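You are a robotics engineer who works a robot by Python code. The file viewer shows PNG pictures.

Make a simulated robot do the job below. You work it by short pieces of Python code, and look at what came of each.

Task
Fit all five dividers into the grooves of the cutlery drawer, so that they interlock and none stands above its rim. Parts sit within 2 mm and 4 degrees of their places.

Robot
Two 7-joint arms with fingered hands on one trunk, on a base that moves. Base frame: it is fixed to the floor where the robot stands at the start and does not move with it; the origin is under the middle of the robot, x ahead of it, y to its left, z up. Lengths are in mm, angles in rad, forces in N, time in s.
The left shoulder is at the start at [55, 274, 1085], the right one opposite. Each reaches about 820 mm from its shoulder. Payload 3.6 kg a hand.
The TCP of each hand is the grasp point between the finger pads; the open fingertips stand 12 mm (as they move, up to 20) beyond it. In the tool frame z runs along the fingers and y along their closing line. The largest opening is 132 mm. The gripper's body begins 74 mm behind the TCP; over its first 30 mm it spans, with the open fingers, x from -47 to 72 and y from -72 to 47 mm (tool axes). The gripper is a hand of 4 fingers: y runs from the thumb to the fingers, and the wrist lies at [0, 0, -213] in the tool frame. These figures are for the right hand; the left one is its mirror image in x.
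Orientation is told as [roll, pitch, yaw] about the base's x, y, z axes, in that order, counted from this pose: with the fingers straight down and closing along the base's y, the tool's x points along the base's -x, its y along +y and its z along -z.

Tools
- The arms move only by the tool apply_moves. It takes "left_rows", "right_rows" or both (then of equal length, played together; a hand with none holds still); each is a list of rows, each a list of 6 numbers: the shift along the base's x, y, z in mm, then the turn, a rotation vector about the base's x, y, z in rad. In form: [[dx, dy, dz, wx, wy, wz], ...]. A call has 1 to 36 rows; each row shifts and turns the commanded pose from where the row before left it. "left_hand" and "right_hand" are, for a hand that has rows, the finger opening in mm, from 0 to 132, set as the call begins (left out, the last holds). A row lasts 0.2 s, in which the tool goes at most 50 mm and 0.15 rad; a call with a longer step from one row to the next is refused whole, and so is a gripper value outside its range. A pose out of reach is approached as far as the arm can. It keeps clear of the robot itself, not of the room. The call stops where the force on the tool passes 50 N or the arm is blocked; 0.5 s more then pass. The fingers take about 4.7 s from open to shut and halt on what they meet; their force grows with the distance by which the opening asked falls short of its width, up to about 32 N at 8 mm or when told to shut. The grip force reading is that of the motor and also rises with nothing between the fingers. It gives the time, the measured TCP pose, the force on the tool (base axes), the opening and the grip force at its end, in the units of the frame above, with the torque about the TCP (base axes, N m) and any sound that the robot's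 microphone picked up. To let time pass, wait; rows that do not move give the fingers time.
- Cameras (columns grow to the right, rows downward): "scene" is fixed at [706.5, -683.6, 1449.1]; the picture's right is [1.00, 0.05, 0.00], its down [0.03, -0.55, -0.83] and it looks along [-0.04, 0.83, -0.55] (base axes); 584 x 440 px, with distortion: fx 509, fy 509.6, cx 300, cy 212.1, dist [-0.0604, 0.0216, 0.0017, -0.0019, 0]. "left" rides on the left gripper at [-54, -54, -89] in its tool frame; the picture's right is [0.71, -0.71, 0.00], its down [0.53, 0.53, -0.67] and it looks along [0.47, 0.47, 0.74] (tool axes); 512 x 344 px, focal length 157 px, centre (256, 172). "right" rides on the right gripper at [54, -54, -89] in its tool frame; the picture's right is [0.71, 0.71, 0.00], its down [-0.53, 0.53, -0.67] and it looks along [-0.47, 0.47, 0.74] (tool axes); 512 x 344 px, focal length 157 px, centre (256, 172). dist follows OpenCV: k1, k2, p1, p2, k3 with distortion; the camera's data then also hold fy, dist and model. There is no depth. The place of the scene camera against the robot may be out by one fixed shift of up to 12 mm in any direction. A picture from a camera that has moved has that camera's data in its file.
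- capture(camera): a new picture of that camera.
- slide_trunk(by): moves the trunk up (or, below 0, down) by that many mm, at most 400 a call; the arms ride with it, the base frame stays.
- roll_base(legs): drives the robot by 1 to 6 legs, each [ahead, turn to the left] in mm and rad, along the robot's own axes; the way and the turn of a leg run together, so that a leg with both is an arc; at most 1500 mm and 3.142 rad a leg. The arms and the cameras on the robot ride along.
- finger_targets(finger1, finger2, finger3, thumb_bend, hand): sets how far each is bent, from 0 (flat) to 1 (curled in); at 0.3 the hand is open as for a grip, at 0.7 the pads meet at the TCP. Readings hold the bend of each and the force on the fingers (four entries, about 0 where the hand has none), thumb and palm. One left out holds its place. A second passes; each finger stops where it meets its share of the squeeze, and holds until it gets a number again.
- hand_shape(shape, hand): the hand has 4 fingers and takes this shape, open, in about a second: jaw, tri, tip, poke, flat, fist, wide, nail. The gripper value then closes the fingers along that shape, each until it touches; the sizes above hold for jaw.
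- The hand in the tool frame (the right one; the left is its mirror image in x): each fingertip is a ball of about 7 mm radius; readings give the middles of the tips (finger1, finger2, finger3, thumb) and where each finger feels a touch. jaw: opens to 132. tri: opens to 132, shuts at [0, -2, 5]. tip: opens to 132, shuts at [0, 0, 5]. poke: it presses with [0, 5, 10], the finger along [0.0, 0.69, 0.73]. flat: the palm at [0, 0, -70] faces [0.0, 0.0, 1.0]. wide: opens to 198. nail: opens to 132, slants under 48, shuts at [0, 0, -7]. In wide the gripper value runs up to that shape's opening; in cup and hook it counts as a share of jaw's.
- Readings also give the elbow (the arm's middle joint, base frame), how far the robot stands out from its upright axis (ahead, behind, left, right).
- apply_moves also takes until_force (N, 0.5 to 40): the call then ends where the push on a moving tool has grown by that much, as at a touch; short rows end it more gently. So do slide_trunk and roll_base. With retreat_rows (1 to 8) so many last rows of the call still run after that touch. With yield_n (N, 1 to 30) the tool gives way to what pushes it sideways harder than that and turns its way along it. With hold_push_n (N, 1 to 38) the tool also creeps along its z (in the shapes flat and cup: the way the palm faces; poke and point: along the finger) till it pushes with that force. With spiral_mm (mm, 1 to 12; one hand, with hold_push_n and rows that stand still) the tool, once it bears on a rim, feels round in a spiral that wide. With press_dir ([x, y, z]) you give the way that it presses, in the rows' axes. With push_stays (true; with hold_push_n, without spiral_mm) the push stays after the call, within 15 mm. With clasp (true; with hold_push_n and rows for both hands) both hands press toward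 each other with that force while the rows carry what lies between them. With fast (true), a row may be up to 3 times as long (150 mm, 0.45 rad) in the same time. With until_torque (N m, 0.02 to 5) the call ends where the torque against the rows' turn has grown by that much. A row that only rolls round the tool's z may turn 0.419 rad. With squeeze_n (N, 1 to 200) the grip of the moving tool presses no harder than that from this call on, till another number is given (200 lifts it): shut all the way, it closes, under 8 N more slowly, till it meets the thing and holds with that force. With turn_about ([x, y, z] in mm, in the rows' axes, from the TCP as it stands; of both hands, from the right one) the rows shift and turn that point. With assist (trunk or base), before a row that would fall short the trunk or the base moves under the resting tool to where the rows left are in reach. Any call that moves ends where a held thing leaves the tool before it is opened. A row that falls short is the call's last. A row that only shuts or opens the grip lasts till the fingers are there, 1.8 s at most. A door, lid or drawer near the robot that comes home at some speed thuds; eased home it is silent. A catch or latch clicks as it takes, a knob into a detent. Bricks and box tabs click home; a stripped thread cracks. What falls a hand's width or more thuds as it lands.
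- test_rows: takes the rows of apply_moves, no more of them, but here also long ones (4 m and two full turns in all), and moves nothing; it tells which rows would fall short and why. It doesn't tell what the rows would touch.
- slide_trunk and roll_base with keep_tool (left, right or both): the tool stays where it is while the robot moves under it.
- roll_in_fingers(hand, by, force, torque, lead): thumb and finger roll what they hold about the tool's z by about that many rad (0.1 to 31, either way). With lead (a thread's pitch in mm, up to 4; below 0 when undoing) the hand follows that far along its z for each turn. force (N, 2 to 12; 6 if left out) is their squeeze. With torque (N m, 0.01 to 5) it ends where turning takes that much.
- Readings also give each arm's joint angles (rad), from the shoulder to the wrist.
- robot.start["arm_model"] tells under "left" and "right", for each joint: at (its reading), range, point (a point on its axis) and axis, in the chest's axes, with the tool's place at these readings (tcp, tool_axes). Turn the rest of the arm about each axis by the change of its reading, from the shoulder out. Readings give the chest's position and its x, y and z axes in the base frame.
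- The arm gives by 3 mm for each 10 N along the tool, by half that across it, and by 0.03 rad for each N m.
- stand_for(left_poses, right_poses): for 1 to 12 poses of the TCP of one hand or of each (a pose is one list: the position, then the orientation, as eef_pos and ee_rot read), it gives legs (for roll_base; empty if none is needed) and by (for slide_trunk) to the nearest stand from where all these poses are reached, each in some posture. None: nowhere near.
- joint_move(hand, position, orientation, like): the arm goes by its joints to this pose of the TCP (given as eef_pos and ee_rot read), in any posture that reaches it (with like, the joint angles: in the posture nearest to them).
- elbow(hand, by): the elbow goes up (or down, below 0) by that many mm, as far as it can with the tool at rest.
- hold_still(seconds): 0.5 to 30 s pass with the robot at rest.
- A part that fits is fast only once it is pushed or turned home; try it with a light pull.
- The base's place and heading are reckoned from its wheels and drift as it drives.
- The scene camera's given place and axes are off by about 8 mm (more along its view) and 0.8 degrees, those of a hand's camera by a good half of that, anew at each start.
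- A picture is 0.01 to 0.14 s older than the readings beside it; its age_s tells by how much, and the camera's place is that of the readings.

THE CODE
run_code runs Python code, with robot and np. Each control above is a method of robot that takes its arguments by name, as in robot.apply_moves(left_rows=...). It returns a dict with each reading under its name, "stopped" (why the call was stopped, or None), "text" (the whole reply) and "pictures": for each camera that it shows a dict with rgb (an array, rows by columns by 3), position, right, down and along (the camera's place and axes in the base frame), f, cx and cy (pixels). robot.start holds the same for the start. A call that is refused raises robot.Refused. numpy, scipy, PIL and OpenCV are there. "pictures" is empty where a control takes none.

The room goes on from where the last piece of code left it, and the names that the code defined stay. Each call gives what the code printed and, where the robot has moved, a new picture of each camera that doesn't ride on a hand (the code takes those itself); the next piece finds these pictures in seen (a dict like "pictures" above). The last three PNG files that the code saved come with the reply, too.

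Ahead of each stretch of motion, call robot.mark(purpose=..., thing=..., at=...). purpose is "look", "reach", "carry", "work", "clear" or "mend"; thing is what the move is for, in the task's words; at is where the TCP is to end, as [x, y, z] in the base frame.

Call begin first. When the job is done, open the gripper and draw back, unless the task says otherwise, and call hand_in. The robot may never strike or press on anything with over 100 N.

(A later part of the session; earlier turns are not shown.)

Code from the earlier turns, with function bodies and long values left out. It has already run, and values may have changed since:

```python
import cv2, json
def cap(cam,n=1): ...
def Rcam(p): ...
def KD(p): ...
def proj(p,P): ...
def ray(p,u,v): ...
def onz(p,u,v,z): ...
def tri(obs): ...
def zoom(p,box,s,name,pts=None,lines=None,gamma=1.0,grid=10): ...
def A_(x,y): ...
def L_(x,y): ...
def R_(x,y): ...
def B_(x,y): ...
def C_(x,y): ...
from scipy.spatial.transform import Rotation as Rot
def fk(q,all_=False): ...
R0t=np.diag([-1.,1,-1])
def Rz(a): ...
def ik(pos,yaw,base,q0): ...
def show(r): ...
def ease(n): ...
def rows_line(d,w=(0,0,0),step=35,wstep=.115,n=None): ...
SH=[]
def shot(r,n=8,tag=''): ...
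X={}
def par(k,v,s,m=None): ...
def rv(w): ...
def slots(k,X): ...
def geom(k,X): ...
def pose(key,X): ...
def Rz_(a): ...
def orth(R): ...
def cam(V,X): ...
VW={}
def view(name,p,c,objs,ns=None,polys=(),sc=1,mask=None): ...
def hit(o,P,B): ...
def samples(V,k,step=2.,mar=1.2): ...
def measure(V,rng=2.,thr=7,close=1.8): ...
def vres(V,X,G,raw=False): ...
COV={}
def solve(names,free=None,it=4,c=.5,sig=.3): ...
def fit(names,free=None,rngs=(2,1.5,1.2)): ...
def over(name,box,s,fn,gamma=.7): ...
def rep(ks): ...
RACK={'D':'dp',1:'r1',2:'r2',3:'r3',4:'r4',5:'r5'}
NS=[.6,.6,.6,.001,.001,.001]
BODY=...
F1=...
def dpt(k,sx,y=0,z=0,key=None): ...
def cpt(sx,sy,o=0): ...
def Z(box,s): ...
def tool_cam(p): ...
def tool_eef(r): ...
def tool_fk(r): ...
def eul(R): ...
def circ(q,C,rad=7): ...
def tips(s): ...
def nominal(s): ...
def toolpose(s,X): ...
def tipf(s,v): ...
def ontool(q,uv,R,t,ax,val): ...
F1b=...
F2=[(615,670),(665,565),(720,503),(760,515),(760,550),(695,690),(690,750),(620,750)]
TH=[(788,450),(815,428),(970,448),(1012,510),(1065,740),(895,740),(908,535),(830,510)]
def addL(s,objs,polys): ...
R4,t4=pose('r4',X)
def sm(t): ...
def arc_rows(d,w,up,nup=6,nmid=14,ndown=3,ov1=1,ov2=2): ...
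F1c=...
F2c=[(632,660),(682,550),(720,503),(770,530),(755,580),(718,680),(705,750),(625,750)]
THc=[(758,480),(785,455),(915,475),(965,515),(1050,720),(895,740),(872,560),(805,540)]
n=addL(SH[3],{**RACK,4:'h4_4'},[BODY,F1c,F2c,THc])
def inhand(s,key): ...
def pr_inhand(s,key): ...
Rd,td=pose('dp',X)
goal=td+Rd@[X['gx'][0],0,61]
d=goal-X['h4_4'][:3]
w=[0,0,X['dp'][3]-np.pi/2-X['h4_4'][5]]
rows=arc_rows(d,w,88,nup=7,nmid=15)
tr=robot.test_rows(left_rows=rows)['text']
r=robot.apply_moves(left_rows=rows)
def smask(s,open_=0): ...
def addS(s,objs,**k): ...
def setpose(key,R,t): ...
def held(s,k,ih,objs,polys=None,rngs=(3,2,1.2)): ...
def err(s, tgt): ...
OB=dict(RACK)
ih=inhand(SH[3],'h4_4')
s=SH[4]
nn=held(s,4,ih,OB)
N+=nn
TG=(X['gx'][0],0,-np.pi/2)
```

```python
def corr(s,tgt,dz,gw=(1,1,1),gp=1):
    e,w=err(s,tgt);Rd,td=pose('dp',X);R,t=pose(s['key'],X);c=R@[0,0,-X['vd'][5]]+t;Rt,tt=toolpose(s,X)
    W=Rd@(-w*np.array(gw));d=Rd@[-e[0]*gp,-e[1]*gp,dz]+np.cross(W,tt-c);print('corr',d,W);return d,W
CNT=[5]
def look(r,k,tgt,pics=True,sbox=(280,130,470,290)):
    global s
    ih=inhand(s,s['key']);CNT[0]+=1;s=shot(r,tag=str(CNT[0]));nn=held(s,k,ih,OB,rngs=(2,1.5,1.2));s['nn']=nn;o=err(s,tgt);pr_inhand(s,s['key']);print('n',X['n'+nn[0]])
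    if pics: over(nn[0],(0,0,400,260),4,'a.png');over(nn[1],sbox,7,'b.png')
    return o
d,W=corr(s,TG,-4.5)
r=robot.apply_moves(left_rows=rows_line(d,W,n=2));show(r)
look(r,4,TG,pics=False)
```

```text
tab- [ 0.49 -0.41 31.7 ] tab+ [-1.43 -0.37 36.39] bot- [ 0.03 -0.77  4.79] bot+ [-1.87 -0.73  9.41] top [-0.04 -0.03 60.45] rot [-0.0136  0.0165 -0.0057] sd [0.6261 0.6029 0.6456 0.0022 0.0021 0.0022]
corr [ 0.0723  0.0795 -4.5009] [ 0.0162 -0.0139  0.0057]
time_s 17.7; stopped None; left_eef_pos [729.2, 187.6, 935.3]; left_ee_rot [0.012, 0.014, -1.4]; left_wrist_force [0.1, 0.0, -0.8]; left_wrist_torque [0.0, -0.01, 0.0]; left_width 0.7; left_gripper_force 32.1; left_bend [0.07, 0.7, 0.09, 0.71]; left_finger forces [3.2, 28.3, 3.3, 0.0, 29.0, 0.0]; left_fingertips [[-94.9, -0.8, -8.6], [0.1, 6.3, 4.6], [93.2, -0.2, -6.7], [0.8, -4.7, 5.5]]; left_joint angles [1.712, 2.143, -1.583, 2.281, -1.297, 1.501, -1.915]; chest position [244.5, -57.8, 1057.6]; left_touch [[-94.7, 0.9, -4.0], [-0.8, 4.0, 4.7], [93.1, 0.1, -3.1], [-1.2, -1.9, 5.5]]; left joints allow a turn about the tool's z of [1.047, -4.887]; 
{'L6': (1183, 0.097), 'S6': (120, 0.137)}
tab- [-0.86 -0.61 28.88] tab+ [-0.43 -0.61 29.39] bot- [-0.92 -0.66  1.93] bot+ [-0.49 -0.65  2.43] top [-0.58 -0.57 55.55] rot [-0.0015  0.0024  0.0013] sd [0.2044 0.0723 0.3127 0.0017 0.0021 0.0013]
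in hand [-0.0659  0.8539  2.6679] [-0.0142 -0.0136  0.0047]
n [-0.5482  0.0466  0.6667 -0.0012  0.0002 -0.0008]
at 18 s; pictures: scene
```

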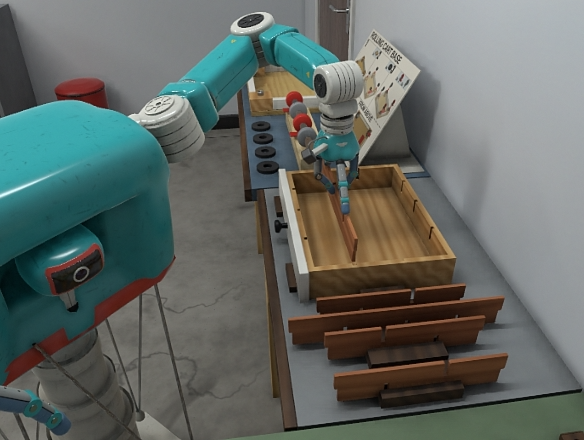

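```python
d,W=corr(s,TG,-.5,gw=(0,0,.7))
r=robot.apply_moves(left_rows=[list(np.r_[d,W])]+[[0,0,-z,0,0,0] for z in (2,3,4,5,5,4,3)],until_force=4);show(r)
look(r,4,TG,sbox=(300,150,380,285))
```

```text
tab- [-0.86 -0.61 28.88] tab+ [-0.43 -0.61 29.39] bot- [-0.92 -0.66  1.93] bot+ [-0.49 -0.65  2.43] top [-0.58 -0.57 55.55] rot [-0.0015  0.0024  0.0013] sd [0.2044 0.0723 0.3127 0.0017 0.0021 0.0013]
corr [ 0.5282  0.717  -0.5   ] [ 0.      0.     -0.0009]
time_s 19.7; stopped None; left_eef_pos [730.2, 187.0, 911.6]; left_ee_rot [0.014, 0.014, -1.397]; left_wrist_force [0.5, 0.0, -0.6]; left_wrist_torque [0.02, 0.01, -0.02]; left_width 0.7; left_gripper_force 32.3; left_bend [0.07, 0.7, 0.09, 0.71]; left_finger forces [3.2, 28.5, 3.3, 0.0, 28.8, 0.1]; left_fingertips [[-94.9, -0.8, -8.6], [0.1, 6.3, 4.6], [93.2, -0.2, -6.7], [0.8, -4.7, 5.5]]; left_joint angles [1.656, 2.133, -1.632, 2.297, -1.353, 1.412, -1.911]; chest position [244.5, -57.8, 1057.6]; left_touch [[-94.7, -0.4, -3.1], [-0.4, 3.7, 5.2], [93.0, -0.6, -1.5], [-0.4, -1.8, 5.1]]; left joints allow a turn about the tool's z of [1.047, -4.887]; 
{'L7': (1112, 0.098), 'S7': (98, 0.106)}
tab- [ 0.04 -0.3   2.41] tab+ [ 1.78 -0.3   2.5 ] bot- [  0.01  -0.31 -24.55] bot+ [  1.71  -0.3  -24.46] top [ 0.96 -0.29 28.86] rot [-0.0003  0.0019  0.0051] sd [0.1845 0.068  0.2959 0.0017 0.002  0.0012]
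in hand [-0.0495  0.8375  2.6771] [-0.0145 -0.013   0.0049]
n [-0.228   0.1699 -0.1224 -0.0008 -0.0002  0.0008]
at 20 s; pictures: scene, a.png, b.png
```

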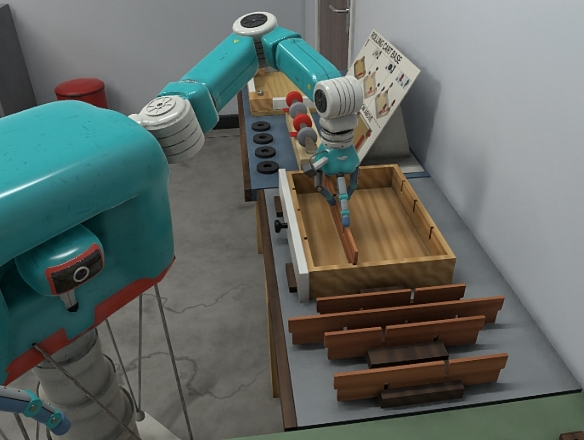

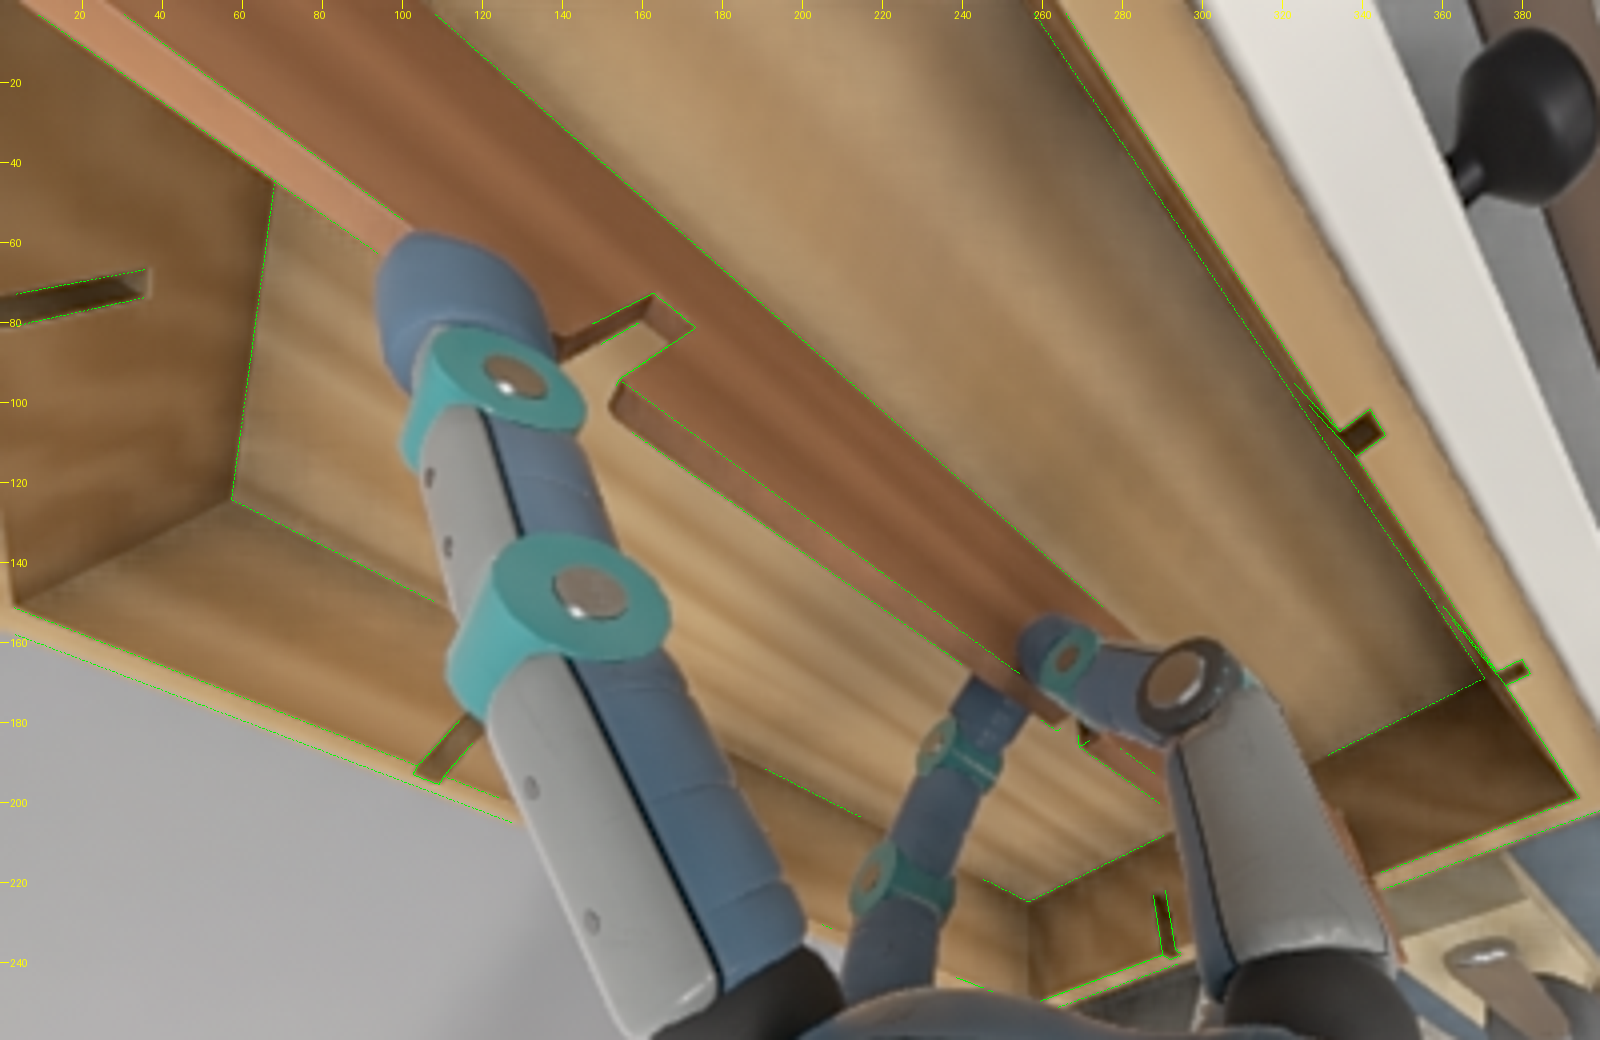

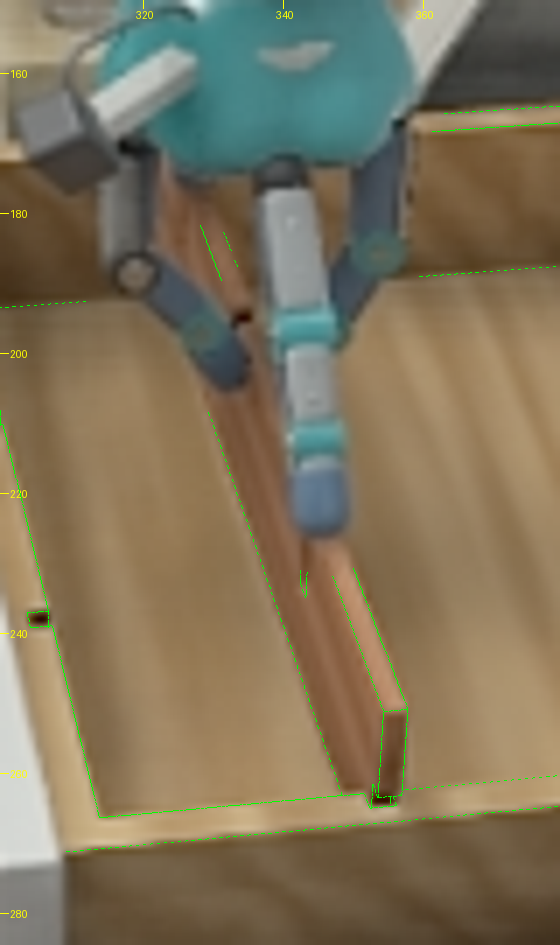

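```python
THc=[(760,480),(785,458),(915,478),(955,515),(1000,625),(1036,718),(1036,735),(895,740),(874,560),(805,535)]
def remask(n,polys,sc=3):
    m=np.zeros((344,512),np.uint8)
    for po in polys: cv2.fillPoly(m,[np.round(np.array(po)/sc-.5).astype(np.int32)],1)
    VW[n]['mask']=cv2.dilate(m,np.ones((3,3),np.uint8))
for n in ['L5','L6','L7']: remask(n,[BODY,F1c,F2c,THc])
N+=['L6','S6','L7','S7']
print(fit(N,rngs=(1.2,1.2)));rep(['dp','dd','vd','gx','gy','mS','mL','iS','iL']);TG=(X['gx'][0],0,-np.pi/2);err(s,TG);pr_inhand(s,s['key'])
over('L7',(280,150,400,260),10,'a.png');zoom(s['S'],(335,235,375,275),24,'b.png',gamma=.7,grid=5);zoom(s['S'],(305,150,350,200),20,'c.png',gamma=.7,grid=5)
```

```text
{'S0': (2152, 0.126), 'L0': (339, 0.09), 'L1': (909, 0.157), 'L2': (1666, 0.146), 'L3': (1973, 0.165), 'L5': (1257, 0.113), 'S5': (118, 0.091), 'L6': (1282, 0.104), 'S6': (117, 0.118), 'L7': (1216, 0.103), 'S7': (99, 0.094)}
dp [778.811  196.5412 884.6533   0.1733] +- [0.462  0.428  0.5392 0.0017]
dd [120.03   169.8848  11.8254  55.1509   6.8543   5.7933  27.9824] +- [0.1844 0.2779 0.0388 0.1113 0.0486 0.0439 2.    ]
vd [  5.9619  53.323  124.6408 174.8061   5.5803  26.4188   7.0905  26.5872  26.2013] +- [0.0226 0.1581 0.1969 0.2773 0.0765 0.137  0.0332 0.1087 0.1593]
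gx [-50.2391  34.857 ] +- [0.115  0.0691]
gy [-85.0755  14.9389  99.9116] +- [0.1474 0.0761 0.175 ]
mS [-6.9523  8.3484 12.2162  0.014   0.0003  0.0099] +- [1.1924 0.5343 2.0643 0.0018 0.002  0.001 ]
mL [-0.3662 -2.2106 -9.876   0.0012 -0.0062 -0.0037] +- [0.3394 0.3252 0.664  0.0009 0.0012 0.0013]
iS [0.0018 0.1116 0.7423] +- [0.0019 0.7367 0.9005]
iL [-0.0037 -0.2752 -0.6517] +- [0.0009 0.1013 0.1588]
tab- [ 0.01 -0.24  2.52] tab+ [ 1.52 -0.23  2.73] bot- [ -0.05  -0.25 -24.39] bot+ [  1.44  -0.25 -24.17] top [ 0.84 -0.22 29.04] rot [-0.0006  0.0027  0.0044] sd [0.4859 0.4566 0.5576 0.002  0.0011 0.0018]
in hand [-0.1839  0.5925  2.9621] [-0.0154 -0.0138  0.0044]
at 20 s; pictures: a.png, b.png, c.png
```

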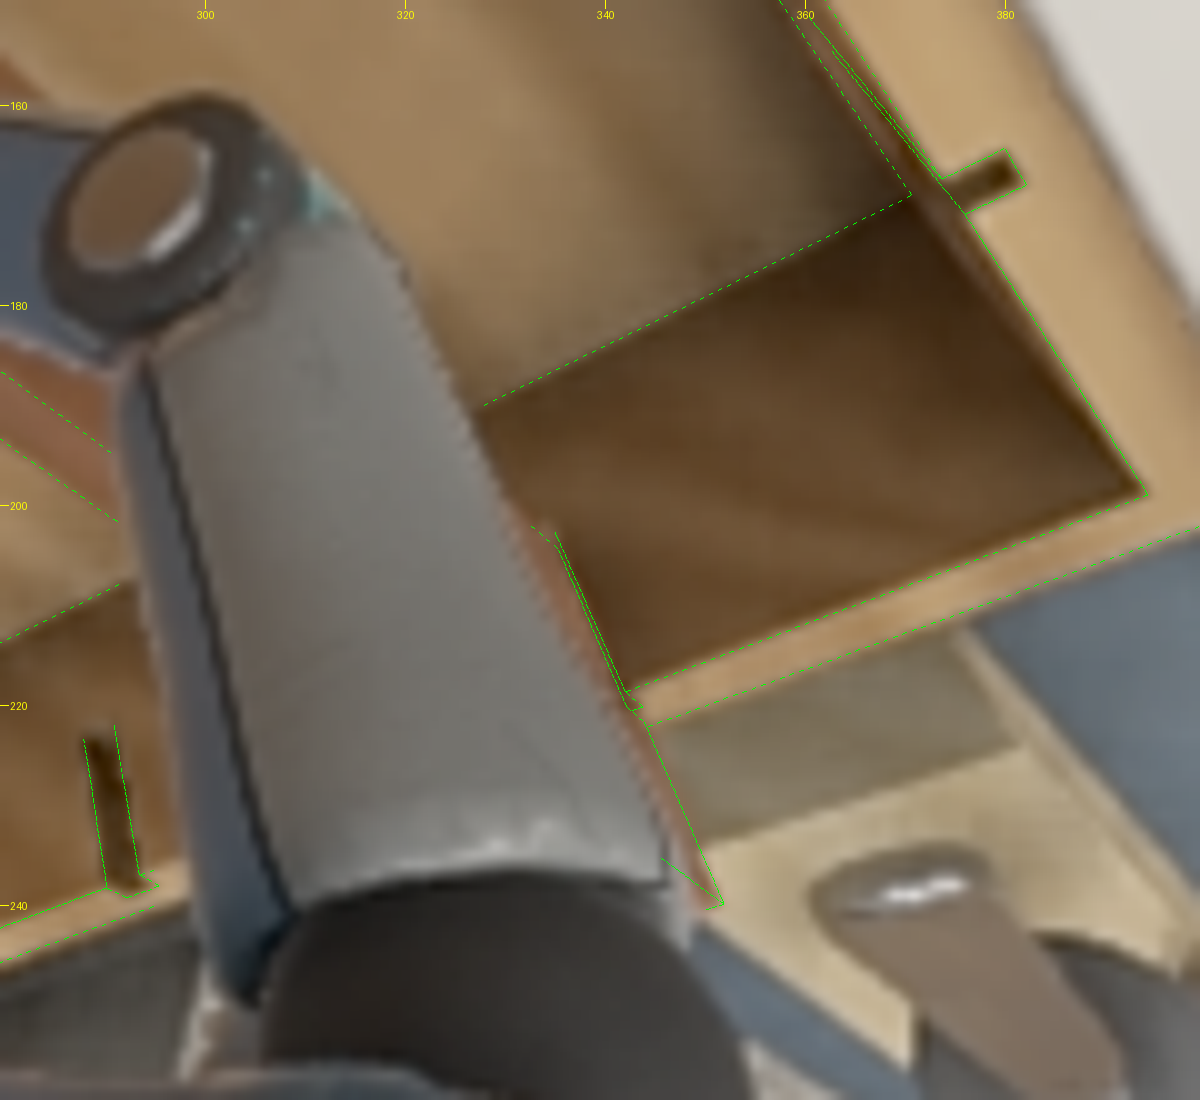

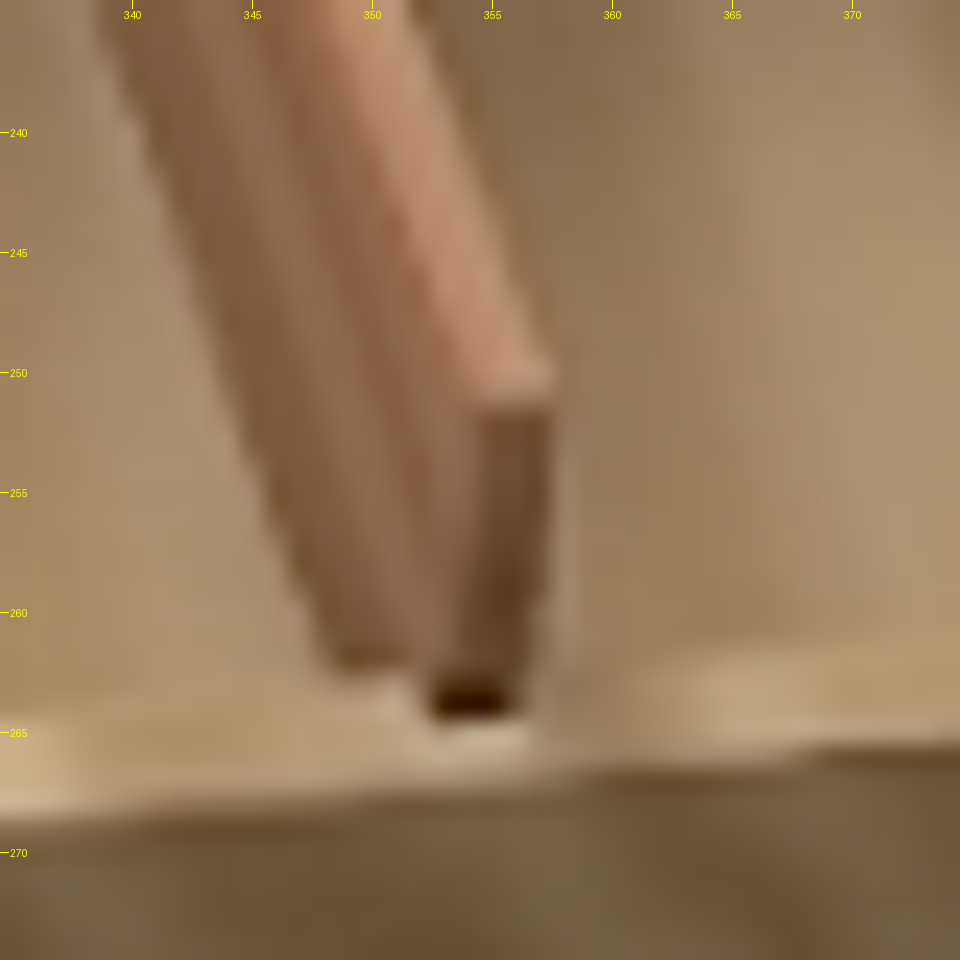

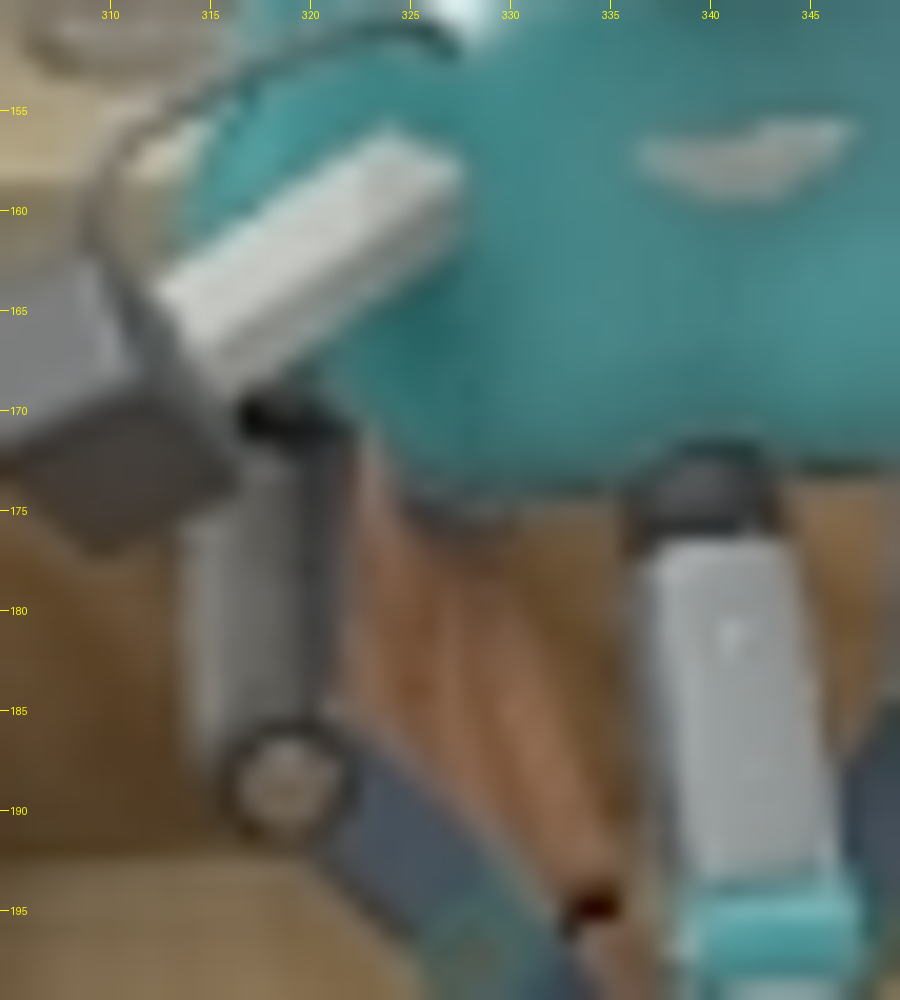

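```python
_view=view
def addL(s,objs,polys):
    n='L'+s['tag'];view(n,nominal(s),'L',dict(objs),NS);remask(n,polys);return n
d,W=corr(s,TG,-1.2,gw=(0,0,1))
r=robot.apply_moves(left_rows=[list(np.r_[d,W])]);show(r)
look(r,4,TG,pics=False)
```

```text
tab- [ 0.01 -0.24  2.52] tab+ [ 1.52 -0.23  2.73] bot- [ -0.05  -0.25 -24.39] bot+ [  1.44  -0.25 -24.17] top [ 0.84 -0.22 29.04] rot [-0.0006  0.0027  0.0044] sd [0.4859 0.4566 0.5576 0.002  0.0011 0.0018]
corr [-0.7949  0.1012 -1.2   ] [ 0.      0.     -0.0044]
time_s 20.4; stopped None; left_eef_pos [729.7, 188.3, 908.3]; left_ee_rot [0.02, 0.012, -1.409]; left_wrist_force [0.1, 0.1, -0.3]; left_wrist_torque [0.02, 0.0, -0.02]; left_width 0.7; left_gripper_force 31.7; left_bend [0.07, 0.7, 0.09, 0.71]; left_finger forces [3.2, 28.4, 3.2, 0.0, 29.1, 0.1]; left_fingertips [[-94.9, -0.8, -8.6], [0.1, 6.3, 4.6], [93.2, -0.2, -6.7], [0.8, -4.7, 5.5]]; left_joint angles [1.655, 2.138, -1.632, 2.307, -1.363, 1.405, -1.915]; chest position [244.5, -57.8, 1057.6]; left_touch [[-95.0, 0.5, -4.1], [0.1, 3.4, 5.0], [93.1, 0.4, -2.3], [-0.3, -2.3, 5.1]]; left joints allow a turn about the tool's z of [1.047, -4.887]; 
{'L8': (1220, 0.105), 'S8': (93, 0.1)}
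tab- [1.24 0.37 1.54] tab+ [-0.6   0.37  2.19] bot- [  1.38   0.32 -25.36] bot+ [ -0.43   0.32 -24.71] top [ 0.17  0.42 28.28] rot [-0.0019 -0.0057 -0.0054] sd [0.0885 0.0641 0.1498 0.0016 0.0011 0.0006]
in hand [-0.2111  0.5386  3.0243] [-0.0146 -0.0145  0.004 ]
n [ 0.3806 -0.2765  0.4411 -0.0001  0.0001  0.0023]
at 20 s; pictures: scene
```

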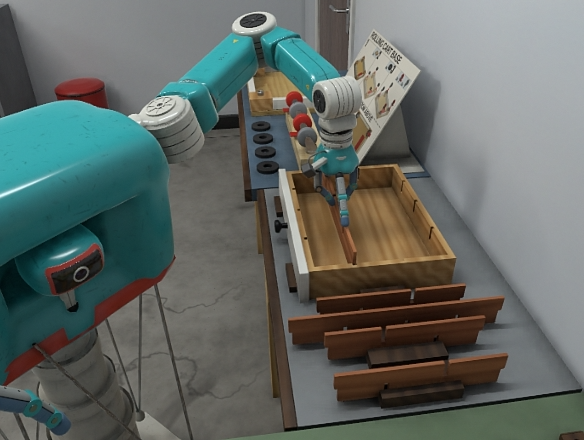

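```python
def drow(dx,dy,dz,wx=0,wy=0,wz=0):
    Rd=Rz_(X['dp'][3]);return list(map(float,np.r_[Rd@[dx,dy,dz],Rd@[wx,wy,wz]]))
r=robot.apply_moves(left_rows=[drow(-.1,-.2,-.5,0,.002,.0045)]+[drow(0,0,-1)]*4,until_force=3);show(r)
look(r,4,TG,pics=False)
```

```text
time_s 21.6; stopped None; left_eef_pos [729.2, 187.2, 904.4]; left_ee_rot [0.015, 0.016, -1.403]; left_wrist_force [1.3, 0.3, -0.6]; left_wrist_torque [0.03, -0.06, -0.03]; left_width 0.7; left_gripper_force 31.9; left_bend [0.07, 0.7, 0.09, 0.71]; left_finger forces [3.2, 29.2, 3.3, 0.0, 28.7, 0.1]; left_fingertips [[-94.9, -0.8, -8.6], [0.1, 6.3, 4.6], [93.2, -0.2, -6.7], [0.4, -4.5, 3.9]]; left_joint angles [1.646, 2.131, -1.641, 2.306, -1.367, 1.395, -1.908]; chest position [244.5, -57.8, 1057.6]; left_touch [[-94.9, -0.5, -4.7], [-0.7, 4.1, 5.0], [94.0, 0.1, -1.5], [-0.2, -2.6, 5.0]]; left joints allow a turn about the tool's z of [1.047, -4.887]; 
{'L9': (1204, 0.111), 'S9': (92, 0.087)}
tab- [-0.07 -0.19 -2.57] tab+ [-0.37 -0.19 -2.68] bot- [  0.14  -0.18 -29.47] bot+ [ -0.16  -0.18 -29.58] top [-0.42 -0.2  23.8 ] rot [ 0.0003 -0.0078 -0.0009] sd [0.0905 0.0634 0.1563 0.0016 0.0011 0.0006]
in hand [-0.1954  0.5448  3.0108] [-0.007  -0.0141  0.0032]
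n [ 0.055  -0.4796  0.262  -0.0005 -0.0005  0.0015]
at 22 s; pictures: scene
```

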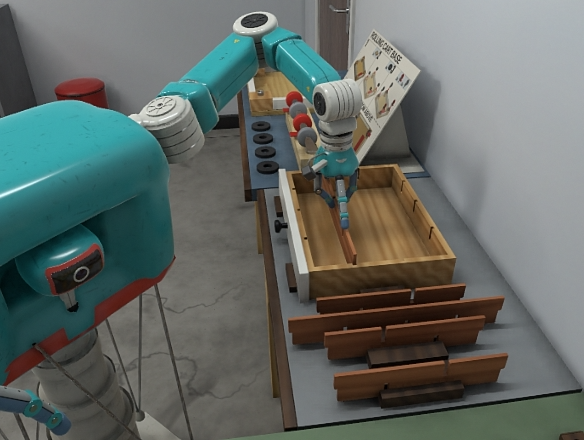

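```python
robot.mark(purpose='work',thing='long divider with slots on top',at=[729,188,880])
r=robot.apply_moves(left_rows=[drow(.4,0,-3)]+[drow(0,0,-z) for z in (5,5,5,4,2,1.5,1,1,1,1)],until_force=8);show(r)
look(r,4,TG,sbox=(290,150,400,285))
```

```text
time_s 24.5; stopped stopped in row 11 (left hand): the force on the tool changed by as much as was asked; the commanded pose now lies on the row's line, as far along as the tool got; left_eef_pos [728.3, 188.8, 879.4]; left_ee_rot [0.015, 0.015, -1.403]; left_wrist_force [0.5, 1.0, 1.7]; left_wrist_torque [-0.06, 0.02, -0.03]; left_width 0.7; left_gripper_force 32.2; left_bend [0.06, 0.7, 0.09, 0.71]; left_finger forces [3.7, 29.4, 3.3, 0.2, 29.7, 0.0]; left_fingertips [[-95.8, -0.1, -9.7], [0.1, 6.3, 4.6], [93.2, -0.2, -6.7], [0.1, -5.1, 5.2]]; left_joint angles [1.588, 2.112, -1.682, 2.313, -1.422, 1.307, -1.897]; chest position [244.4, -57.8, 1057.5]; left_touch [[-96.0, 0.2, -4.0], [0.1, 4.3, 4.6], [93.3, -0.3, -2.0], [0.1, -2.3, 5.2]]; left joints allow a turn about the tool's z of [1.047, -4.887]; stopped in row 11 (left hand) the force on the tool changed by as much as was asked; the commanded pose now lies on the row's line, as far along as the tool got; 
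{'L10': (1210, 0.13), 'S10': (64, 0.113)}
tab- [ -0.15   0.24 -28.12] tab+ [  0.09   0.24 -27.65] bot- [ -0.15   0.21 -55.02] bot+ [  0.1    0.21 -54.56] top [-0.03  0.28 -1.47] rot [-0.0014 -0.0001  0.0007] sd [0.1037 0.0722 0.1597 0.0017 0.0012 0.0007]
in hand [-0.1751  0.3556  3.4039] [-0.0141 -0.014   0.0043]
n [ 0.2864 -0.6246 -0.285  -0.0011 -0.      0.0018]
at 24 s; pictures: scene, a.png, b.png
```

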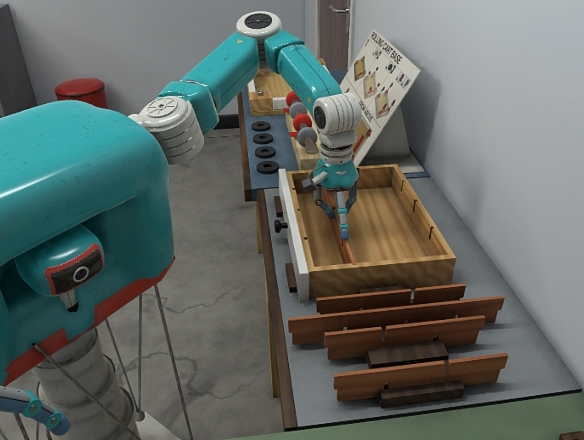

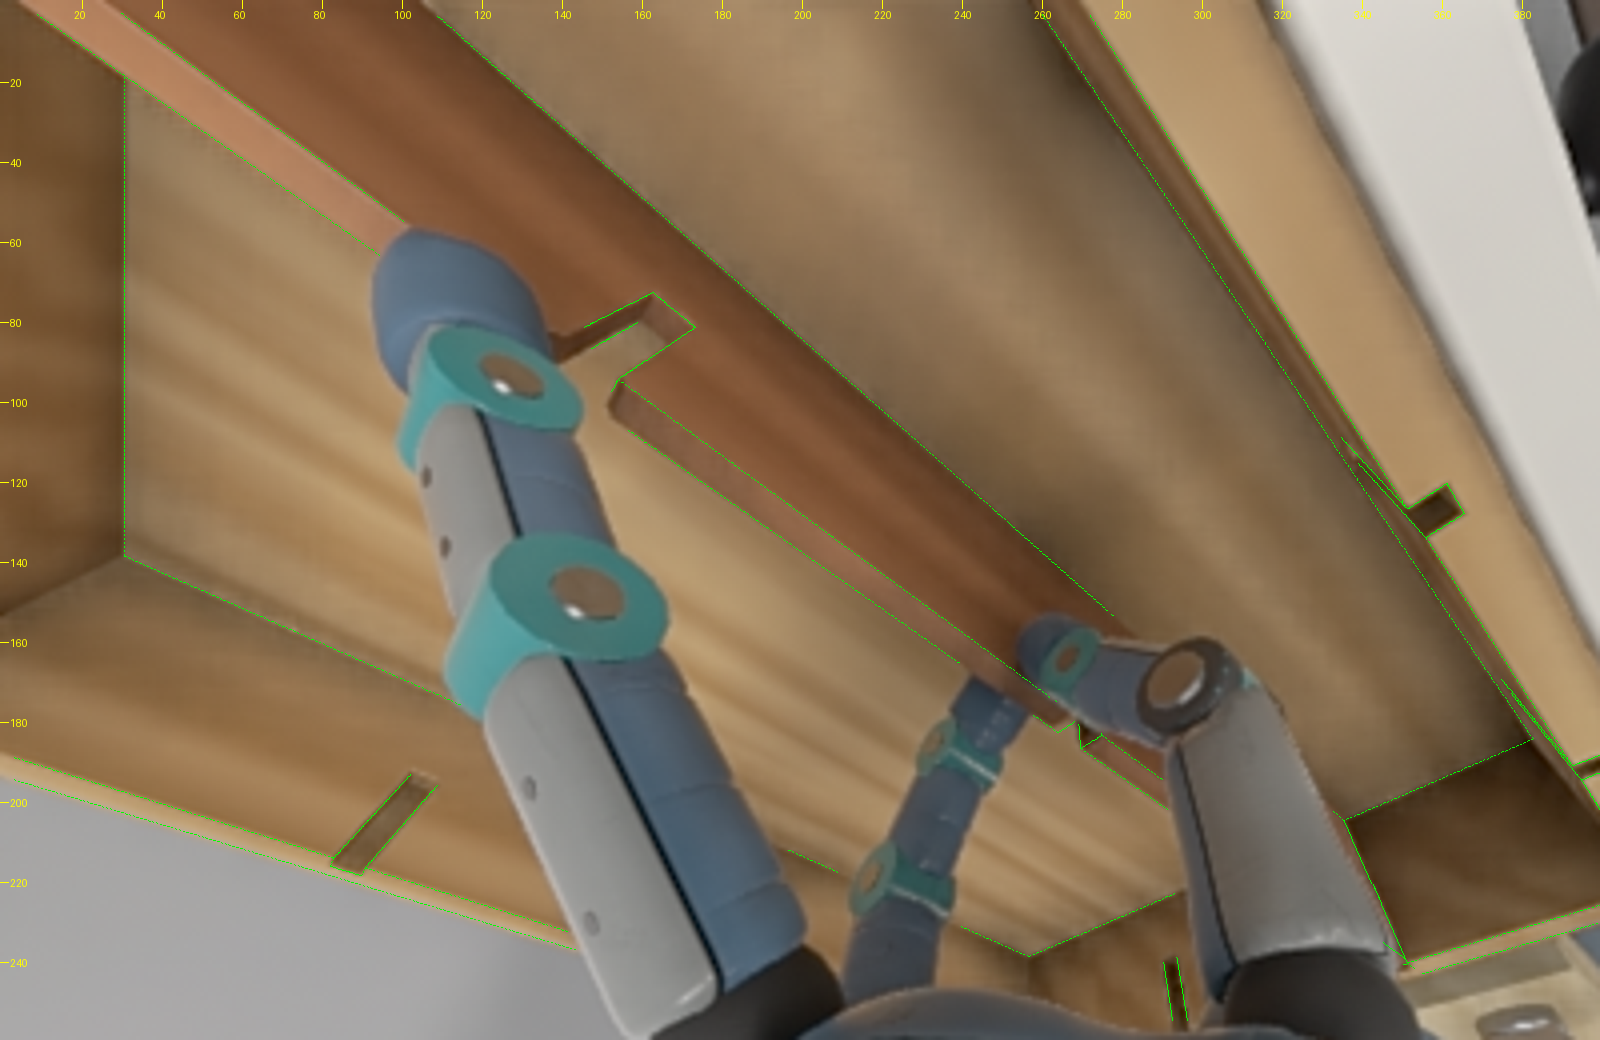

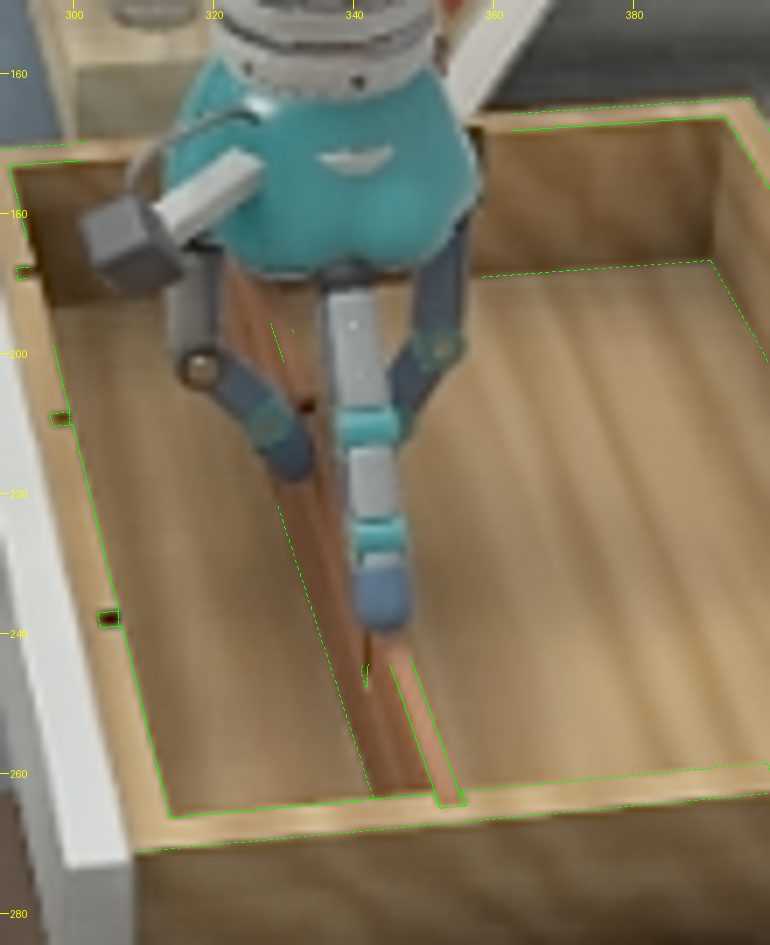

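```python
def placed(k,tgt):
    par('p%d'%k,[tgt[0],tgt[1],-1.5,0,0,tgt[2]],[.7,.7,1,.02,.004,.003]);OB[k]='p%d'%k
def release_and_reach(k,name,oldname,up=40,nmid=14,off=0):
    global s
    R,t=toolpose(s,X);Rk,tk=pose('r%d'%k,X);goal=tk+Rk@[off,0,0]+[0,0,-.8];w=Rot.from_matrix(Rz_(X['r%d'%k][2])@R0t@R.T).as_rotvec()
    if abs(w[2])>3 and w[2]>0: w=w*(1-2*np.pi/np.linalg.norm(w))
    rows=arc_rows(goal+[0,0,16]-t-[0,0,16],w,up-16,nup=2,nmid=nmid,ndown=3,ov1=2,ov2=2)
    lift=[[0,0,6,0,0,0],[0,0,10,0,0,0]];rows=rows+[[0,0,-z,0,0,0] for z in (7,5,3,1)]
    tr=robot.test_rows(left_rows=(lift+rows)[:36])['text'];print(tr,w,np.abs(rows).max(0),len(rows));assert tr.startswith('every row')
    robot.mark(purpose='clear',thing=oldname,at=list(map(float,t+[0,0,16])))
    r=robot.apply_moves(left_rows=[[0]*6],left_hand=20);show(r)
    assert r['left_width']>12
    r=robot.apply_moves(left_rows=lift)
    robot.mark(purpose='reach',thing=name,at=list(map(float,goal)))
    r=robot.apply_moves(left_rows=rows);show(r)
    CNT[0]+=1;s=shot(r,tag=str(CNT[0]));n=addL(s,OB,[BODY,F1b,F1,F2,TH]);print(fit([n],['n'+n],rngs=(4,3,2,1.2)));pr_inhand(s,'r%d'%k);s['nn']=[n]
    over(n,(0,0,400,300),4,'a.png')
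placed(4,TG)
release_and_reach(3,'short divider','long divider with slots on top')
```

```text
every row is in reach
left fingertips at the last pose, as now bent (base frame): [[926.0, -105.0, 887.0], [831.0, -115.0, 873.0], [740.0, -138.0, 885.0], [833.0, -127.0, 873.0]] [-0.021  -0.0025  1.5752] [ 9.6575 29.1976 12.      0.002   0.0002  0.1483] 19
time_s 26.3; stopped None; left_eef_pos [728.9, 188.2, 878.4]; left_ee_rot [0.014, 0.01, -1.403]; left_wrist_force [-0.6, 0.2, 0.7]; left_wrist_torque [-0.14, 0.0, -0.05]; left_width 18.5; left_gripper_force 0.2; left_bend [0.04, 0.64, 0.06, 0.64]; left_finger forces [1.4, 0.0, 0.0, 0.0, 0.0, 0.0]; left_fingertips [[-97.2, -0.1, -9.8], [-0.5, 15.7, 5.8], [96.2, -0.1, -8.5], [0.0, -15.4, 5.4]]; left_joint angles [1.587, 2.112, -1.686, 2.313, -1.424, 1.302, -1.899]; chest position [244.3, -57.8, 1057.6]; left_mean force [-0.09, 0.23, 1.16]; left_touch [[-96.8, 0.4, -5.3], None, None, None]; right_mean force [0.07, 0.13, 0.28]; left joints allow a turn about the tool's z of [1.047, -4.887]; 
time_s 31.9; stopped None; left_eef_pos [831.6, -121.1, 878.1]; left_ee_rot [0.004, 0.001, 0.173]; left_wrist_force [-0.3, 0.0, -0.2]; left_wrist_torque [-0.01, 0.0, 0.0]; left_width 18.5; left_gripper_force 0.2; left_bend [0.05, 0.64, 0.06, 0.64]; left_finger forces [0.0, 0.0, 0.0, 0.1, 0.0, 0.0]; left_fingertips [[-96.0, -0.3, -10.1], [-0.5, 15.7, 5.8], [96.2, -0.1, -8.5], [0.0, -15.4, 5.4]]; left_joint angles [1.696, 1.044, -1.611, 1.491, -1.311, 1.372, -0.058]; chest position [245.6, -58.5, 1057.0]; left joints allow a turn about the tool's z of [2.967, -3.142]; 
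{'L11': (1921, 0.243)}
in hand [-0.1211 -0.7456  1.9867] [-0.0057 -0.0016  0.0018]
at 32 s; pictures: scene, a.png
```

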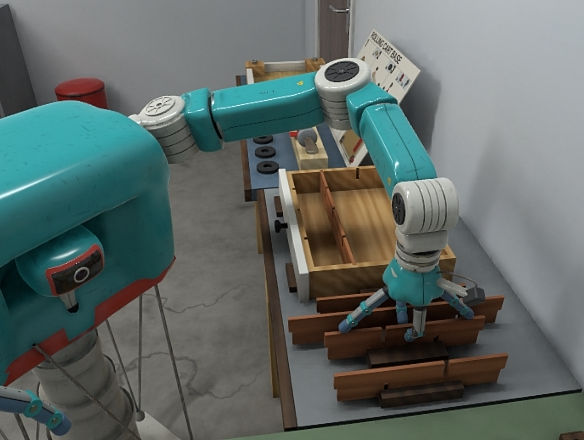

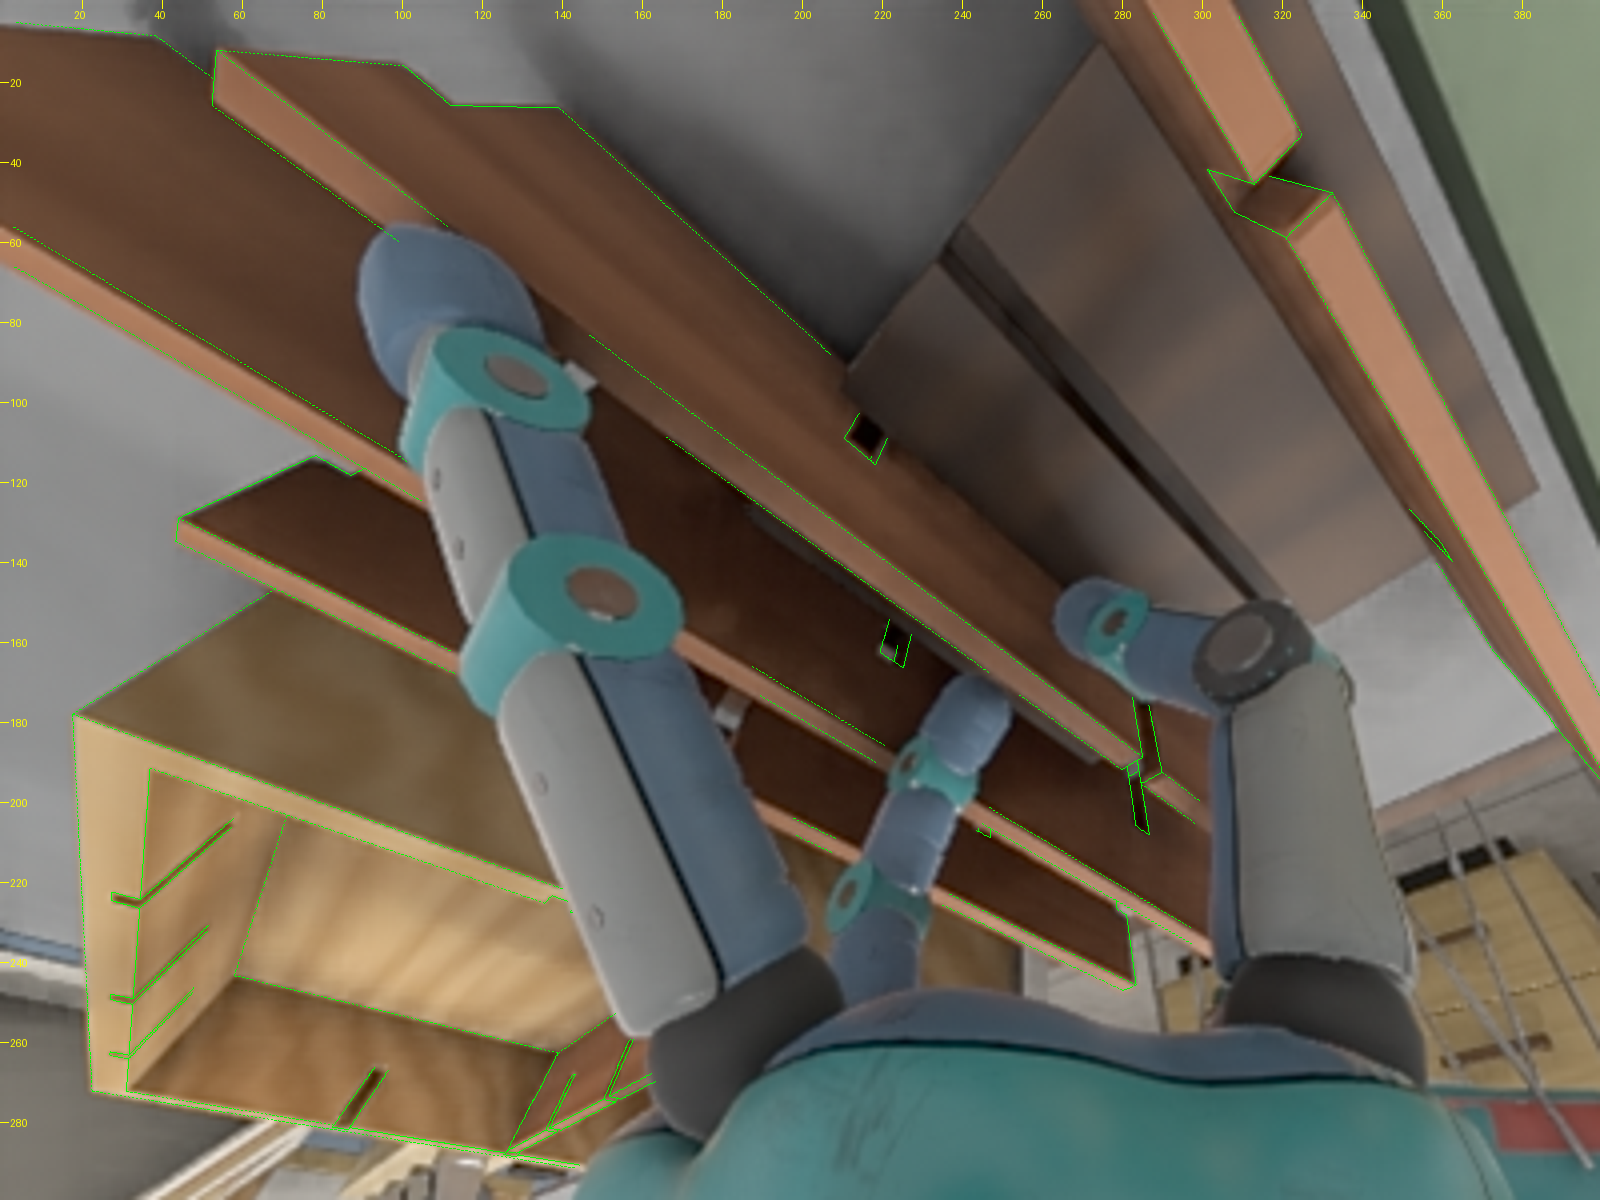

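```python
def grip_and_carry(k,tgt,name,nmid,sbox=(270,110,480,290),ih0=None):
    global s
    Rk,tk=pose('r%d'%k,X);ih=inhand(s,'r%d'%k)
    r=robot.apply_moves(left_rows=[[0]*6],left_hand=0);show(r)
    ff=r['left_finger forces'];assert ff[1]>15 and ff[4]>15
    CNT[0]+=1;s=shot(r,tag=str(CNT[0]));s['nn']=held(s,k,(ih[0],np.array([ih[1][0],.5,ih[1][2]+2])),OB,rngs=(5,4,3,2,1.2));pr_inhand(s,s['key'])
    over(s['nn'][0],(0,0,400,260),4,'c.png')
    Rd,td=pose('dp',X);R,t=pose(s['key'],X);Rt,tt=toolpose(s,X)
    dR=Rd@Rz_(tgt[2])@R.T;goal=td+Rd@[tgt[0],tgt[1],58.5]+dR@(tt-t)
    tilt=Rot.from_matrix(dR@Rz_(-tgt[2])).as_rotvec();print('tilt',tilt);assert np.linalg.norm(tilt)<.06
    rows=np.array(arc_rows(goal-tt,[0,0,1],84,nup=7,nmid=nmid));u=np.r_[0,np.cumsum(rows[:,5])]
    Rs=[rv(tilt*a)@Rz_(tgt[2]*a) for a in u]
    for i in range(len(rows)): rows[i,3:]=Rot.from_matrix(Rs[i+1]@Rs[i].T).as_rotvec()
    print(len(rows),np.abs(rows).max(0));rows=rows.tolist()
    tr=robot.test_rows(left_rows=rows)['text'];print(tr);assert tr.startswith('every row')
    robot.mark(purpose='carry',thing=name,at=[float(goal[0]),float(goal[1]),float(goal[2]-60)])
    r=robot.apply_moves(left_rows=rows);show(r)
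    look(r,k,tgt,sbox=sbox)
F1c=[(262,215),(295,160),(400,175),(430,260),(452,310),(480,400),(515,450),(612,715),(470,780),(355,545),(320,500),(330,465),(285,330)]
TG=(0,X['gy'][2],np.pi)
grip_and_carry(3,TG,'short divider',29)
```

```text
time_s 33.3; stopped None; left_eef_pos [831.5, -121.2, 877.8]; left_ee_rot [0.004, 0.001, 0.173]; left_wrist_force [0.5, 0.1, -0.5]; left_wrist_torque [-0.01, -0.03, -0.01]; left_width 2.1; left_gripper_force 31.9; left_bend [0.07, 0.7, 0.07, 0.68]; left_finger forces [2.3, 28.5, 2.4, 0.0, 28.8, 0.0]; left_fingertips [[-94.2, -0.2, -8.1], [0.3, 6.2, 4.6], [94.0, 0.7, -7.9], [0.7, -6.4, 4.0]]; left_joint angles [1.696, 1.044, -1.611, 1.491, -1.311, 1.372, -0.058]; chest position [245.6, -58.5, 1057.0]; left_mean force [0.04, -0.01, 0.04]; left_touch [[-94.9, 0.8, -2.9], [-0.1, 2.7, 5.4], [93.9, -1.1, -2.2], [-0.3, -2.9, 4.0]]; right_mean force [-0.22, -0.06, 0.18]; left joints allow a turn about the tool's z of [2.967, -3.142]; 
{'L12': (1905, 0.166), 'S12': (197, 0.165)}
in hand [-0.2621 -0.2789  3.4033] [-0.0366 -0.0028 -0.0006]
tilt [-0.0307 -0.007   0.0014]
36 [ 3.1935 19.0079 15.8204  0.002   0.0027  0.1435]
every row is in reach
left fingertips at the last pose, as now bent (base frame): [[668.0, 278.0, 947.0], [763.0, 288.0, 934.0], [854.0, 311.0, 947.0], [761.0, 300.0, 935.0]]
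time_s 40.9; stopped None; left_eef_pos [763.1, 293.0, 940.5]; left_ee_rot [0.032, 0.002, -2.969]; left_wrist_force [0.0, -0.3, 0.0]; left_wrist_torque [-0.01, 0.02, -0.01]; left_width 2.1; left_gripper_force 31.5; left_bend [0.07, 0.71, 0.07, 0.68]; left_finger forces [2.3, 28.6, 2.4, 0.1, 28.9, 0.1]; left_fingertips [[-94.2, -0.2, -8.1], [0.3, 6.2, 4.6], [94.0, 0.7, -7.9], [0.7, -6.4, 4.0]]; left_joint angles [1.817, 2.335, -1.744, 2.021, -1.326, 1.562, 2.36]; chest position [243.7, -57.1, 1056.9]; left_touch [[-94.8, -0.3, -2.7], [-0.1, 3.6, 4.8], [93.7, 0.6, -4.0], [0.5, -2.7, 4.9]]; left joints allow a turn about the tool's z of [5.411, -0.698]; 
{'L13': (1672, 0.184), 'S13': (222, 0.218)}
tab- [-1.18 -0.88 32.25] tab+ [-1.18 -1.27 32.72] bot- [-1.23 -0.88  5.35] bot+ [-1.23 -1.25  5.81] top [-1.13 -1.08 58.9 ] rot [0.0004 0.0019 0.0016] sd [0.109  0.0821 0.11   0.0015 0.0014 0.0009]
in hand [ 0.0678 -0.3439  2.9211] [-0.0343 -0.0032  0.0014]
n [-0.9032 -0.6672 -0.2904 -0.001   0.0001  0.0011]
at 41 s; pictures: scene, c.png, a.png, b.png
```

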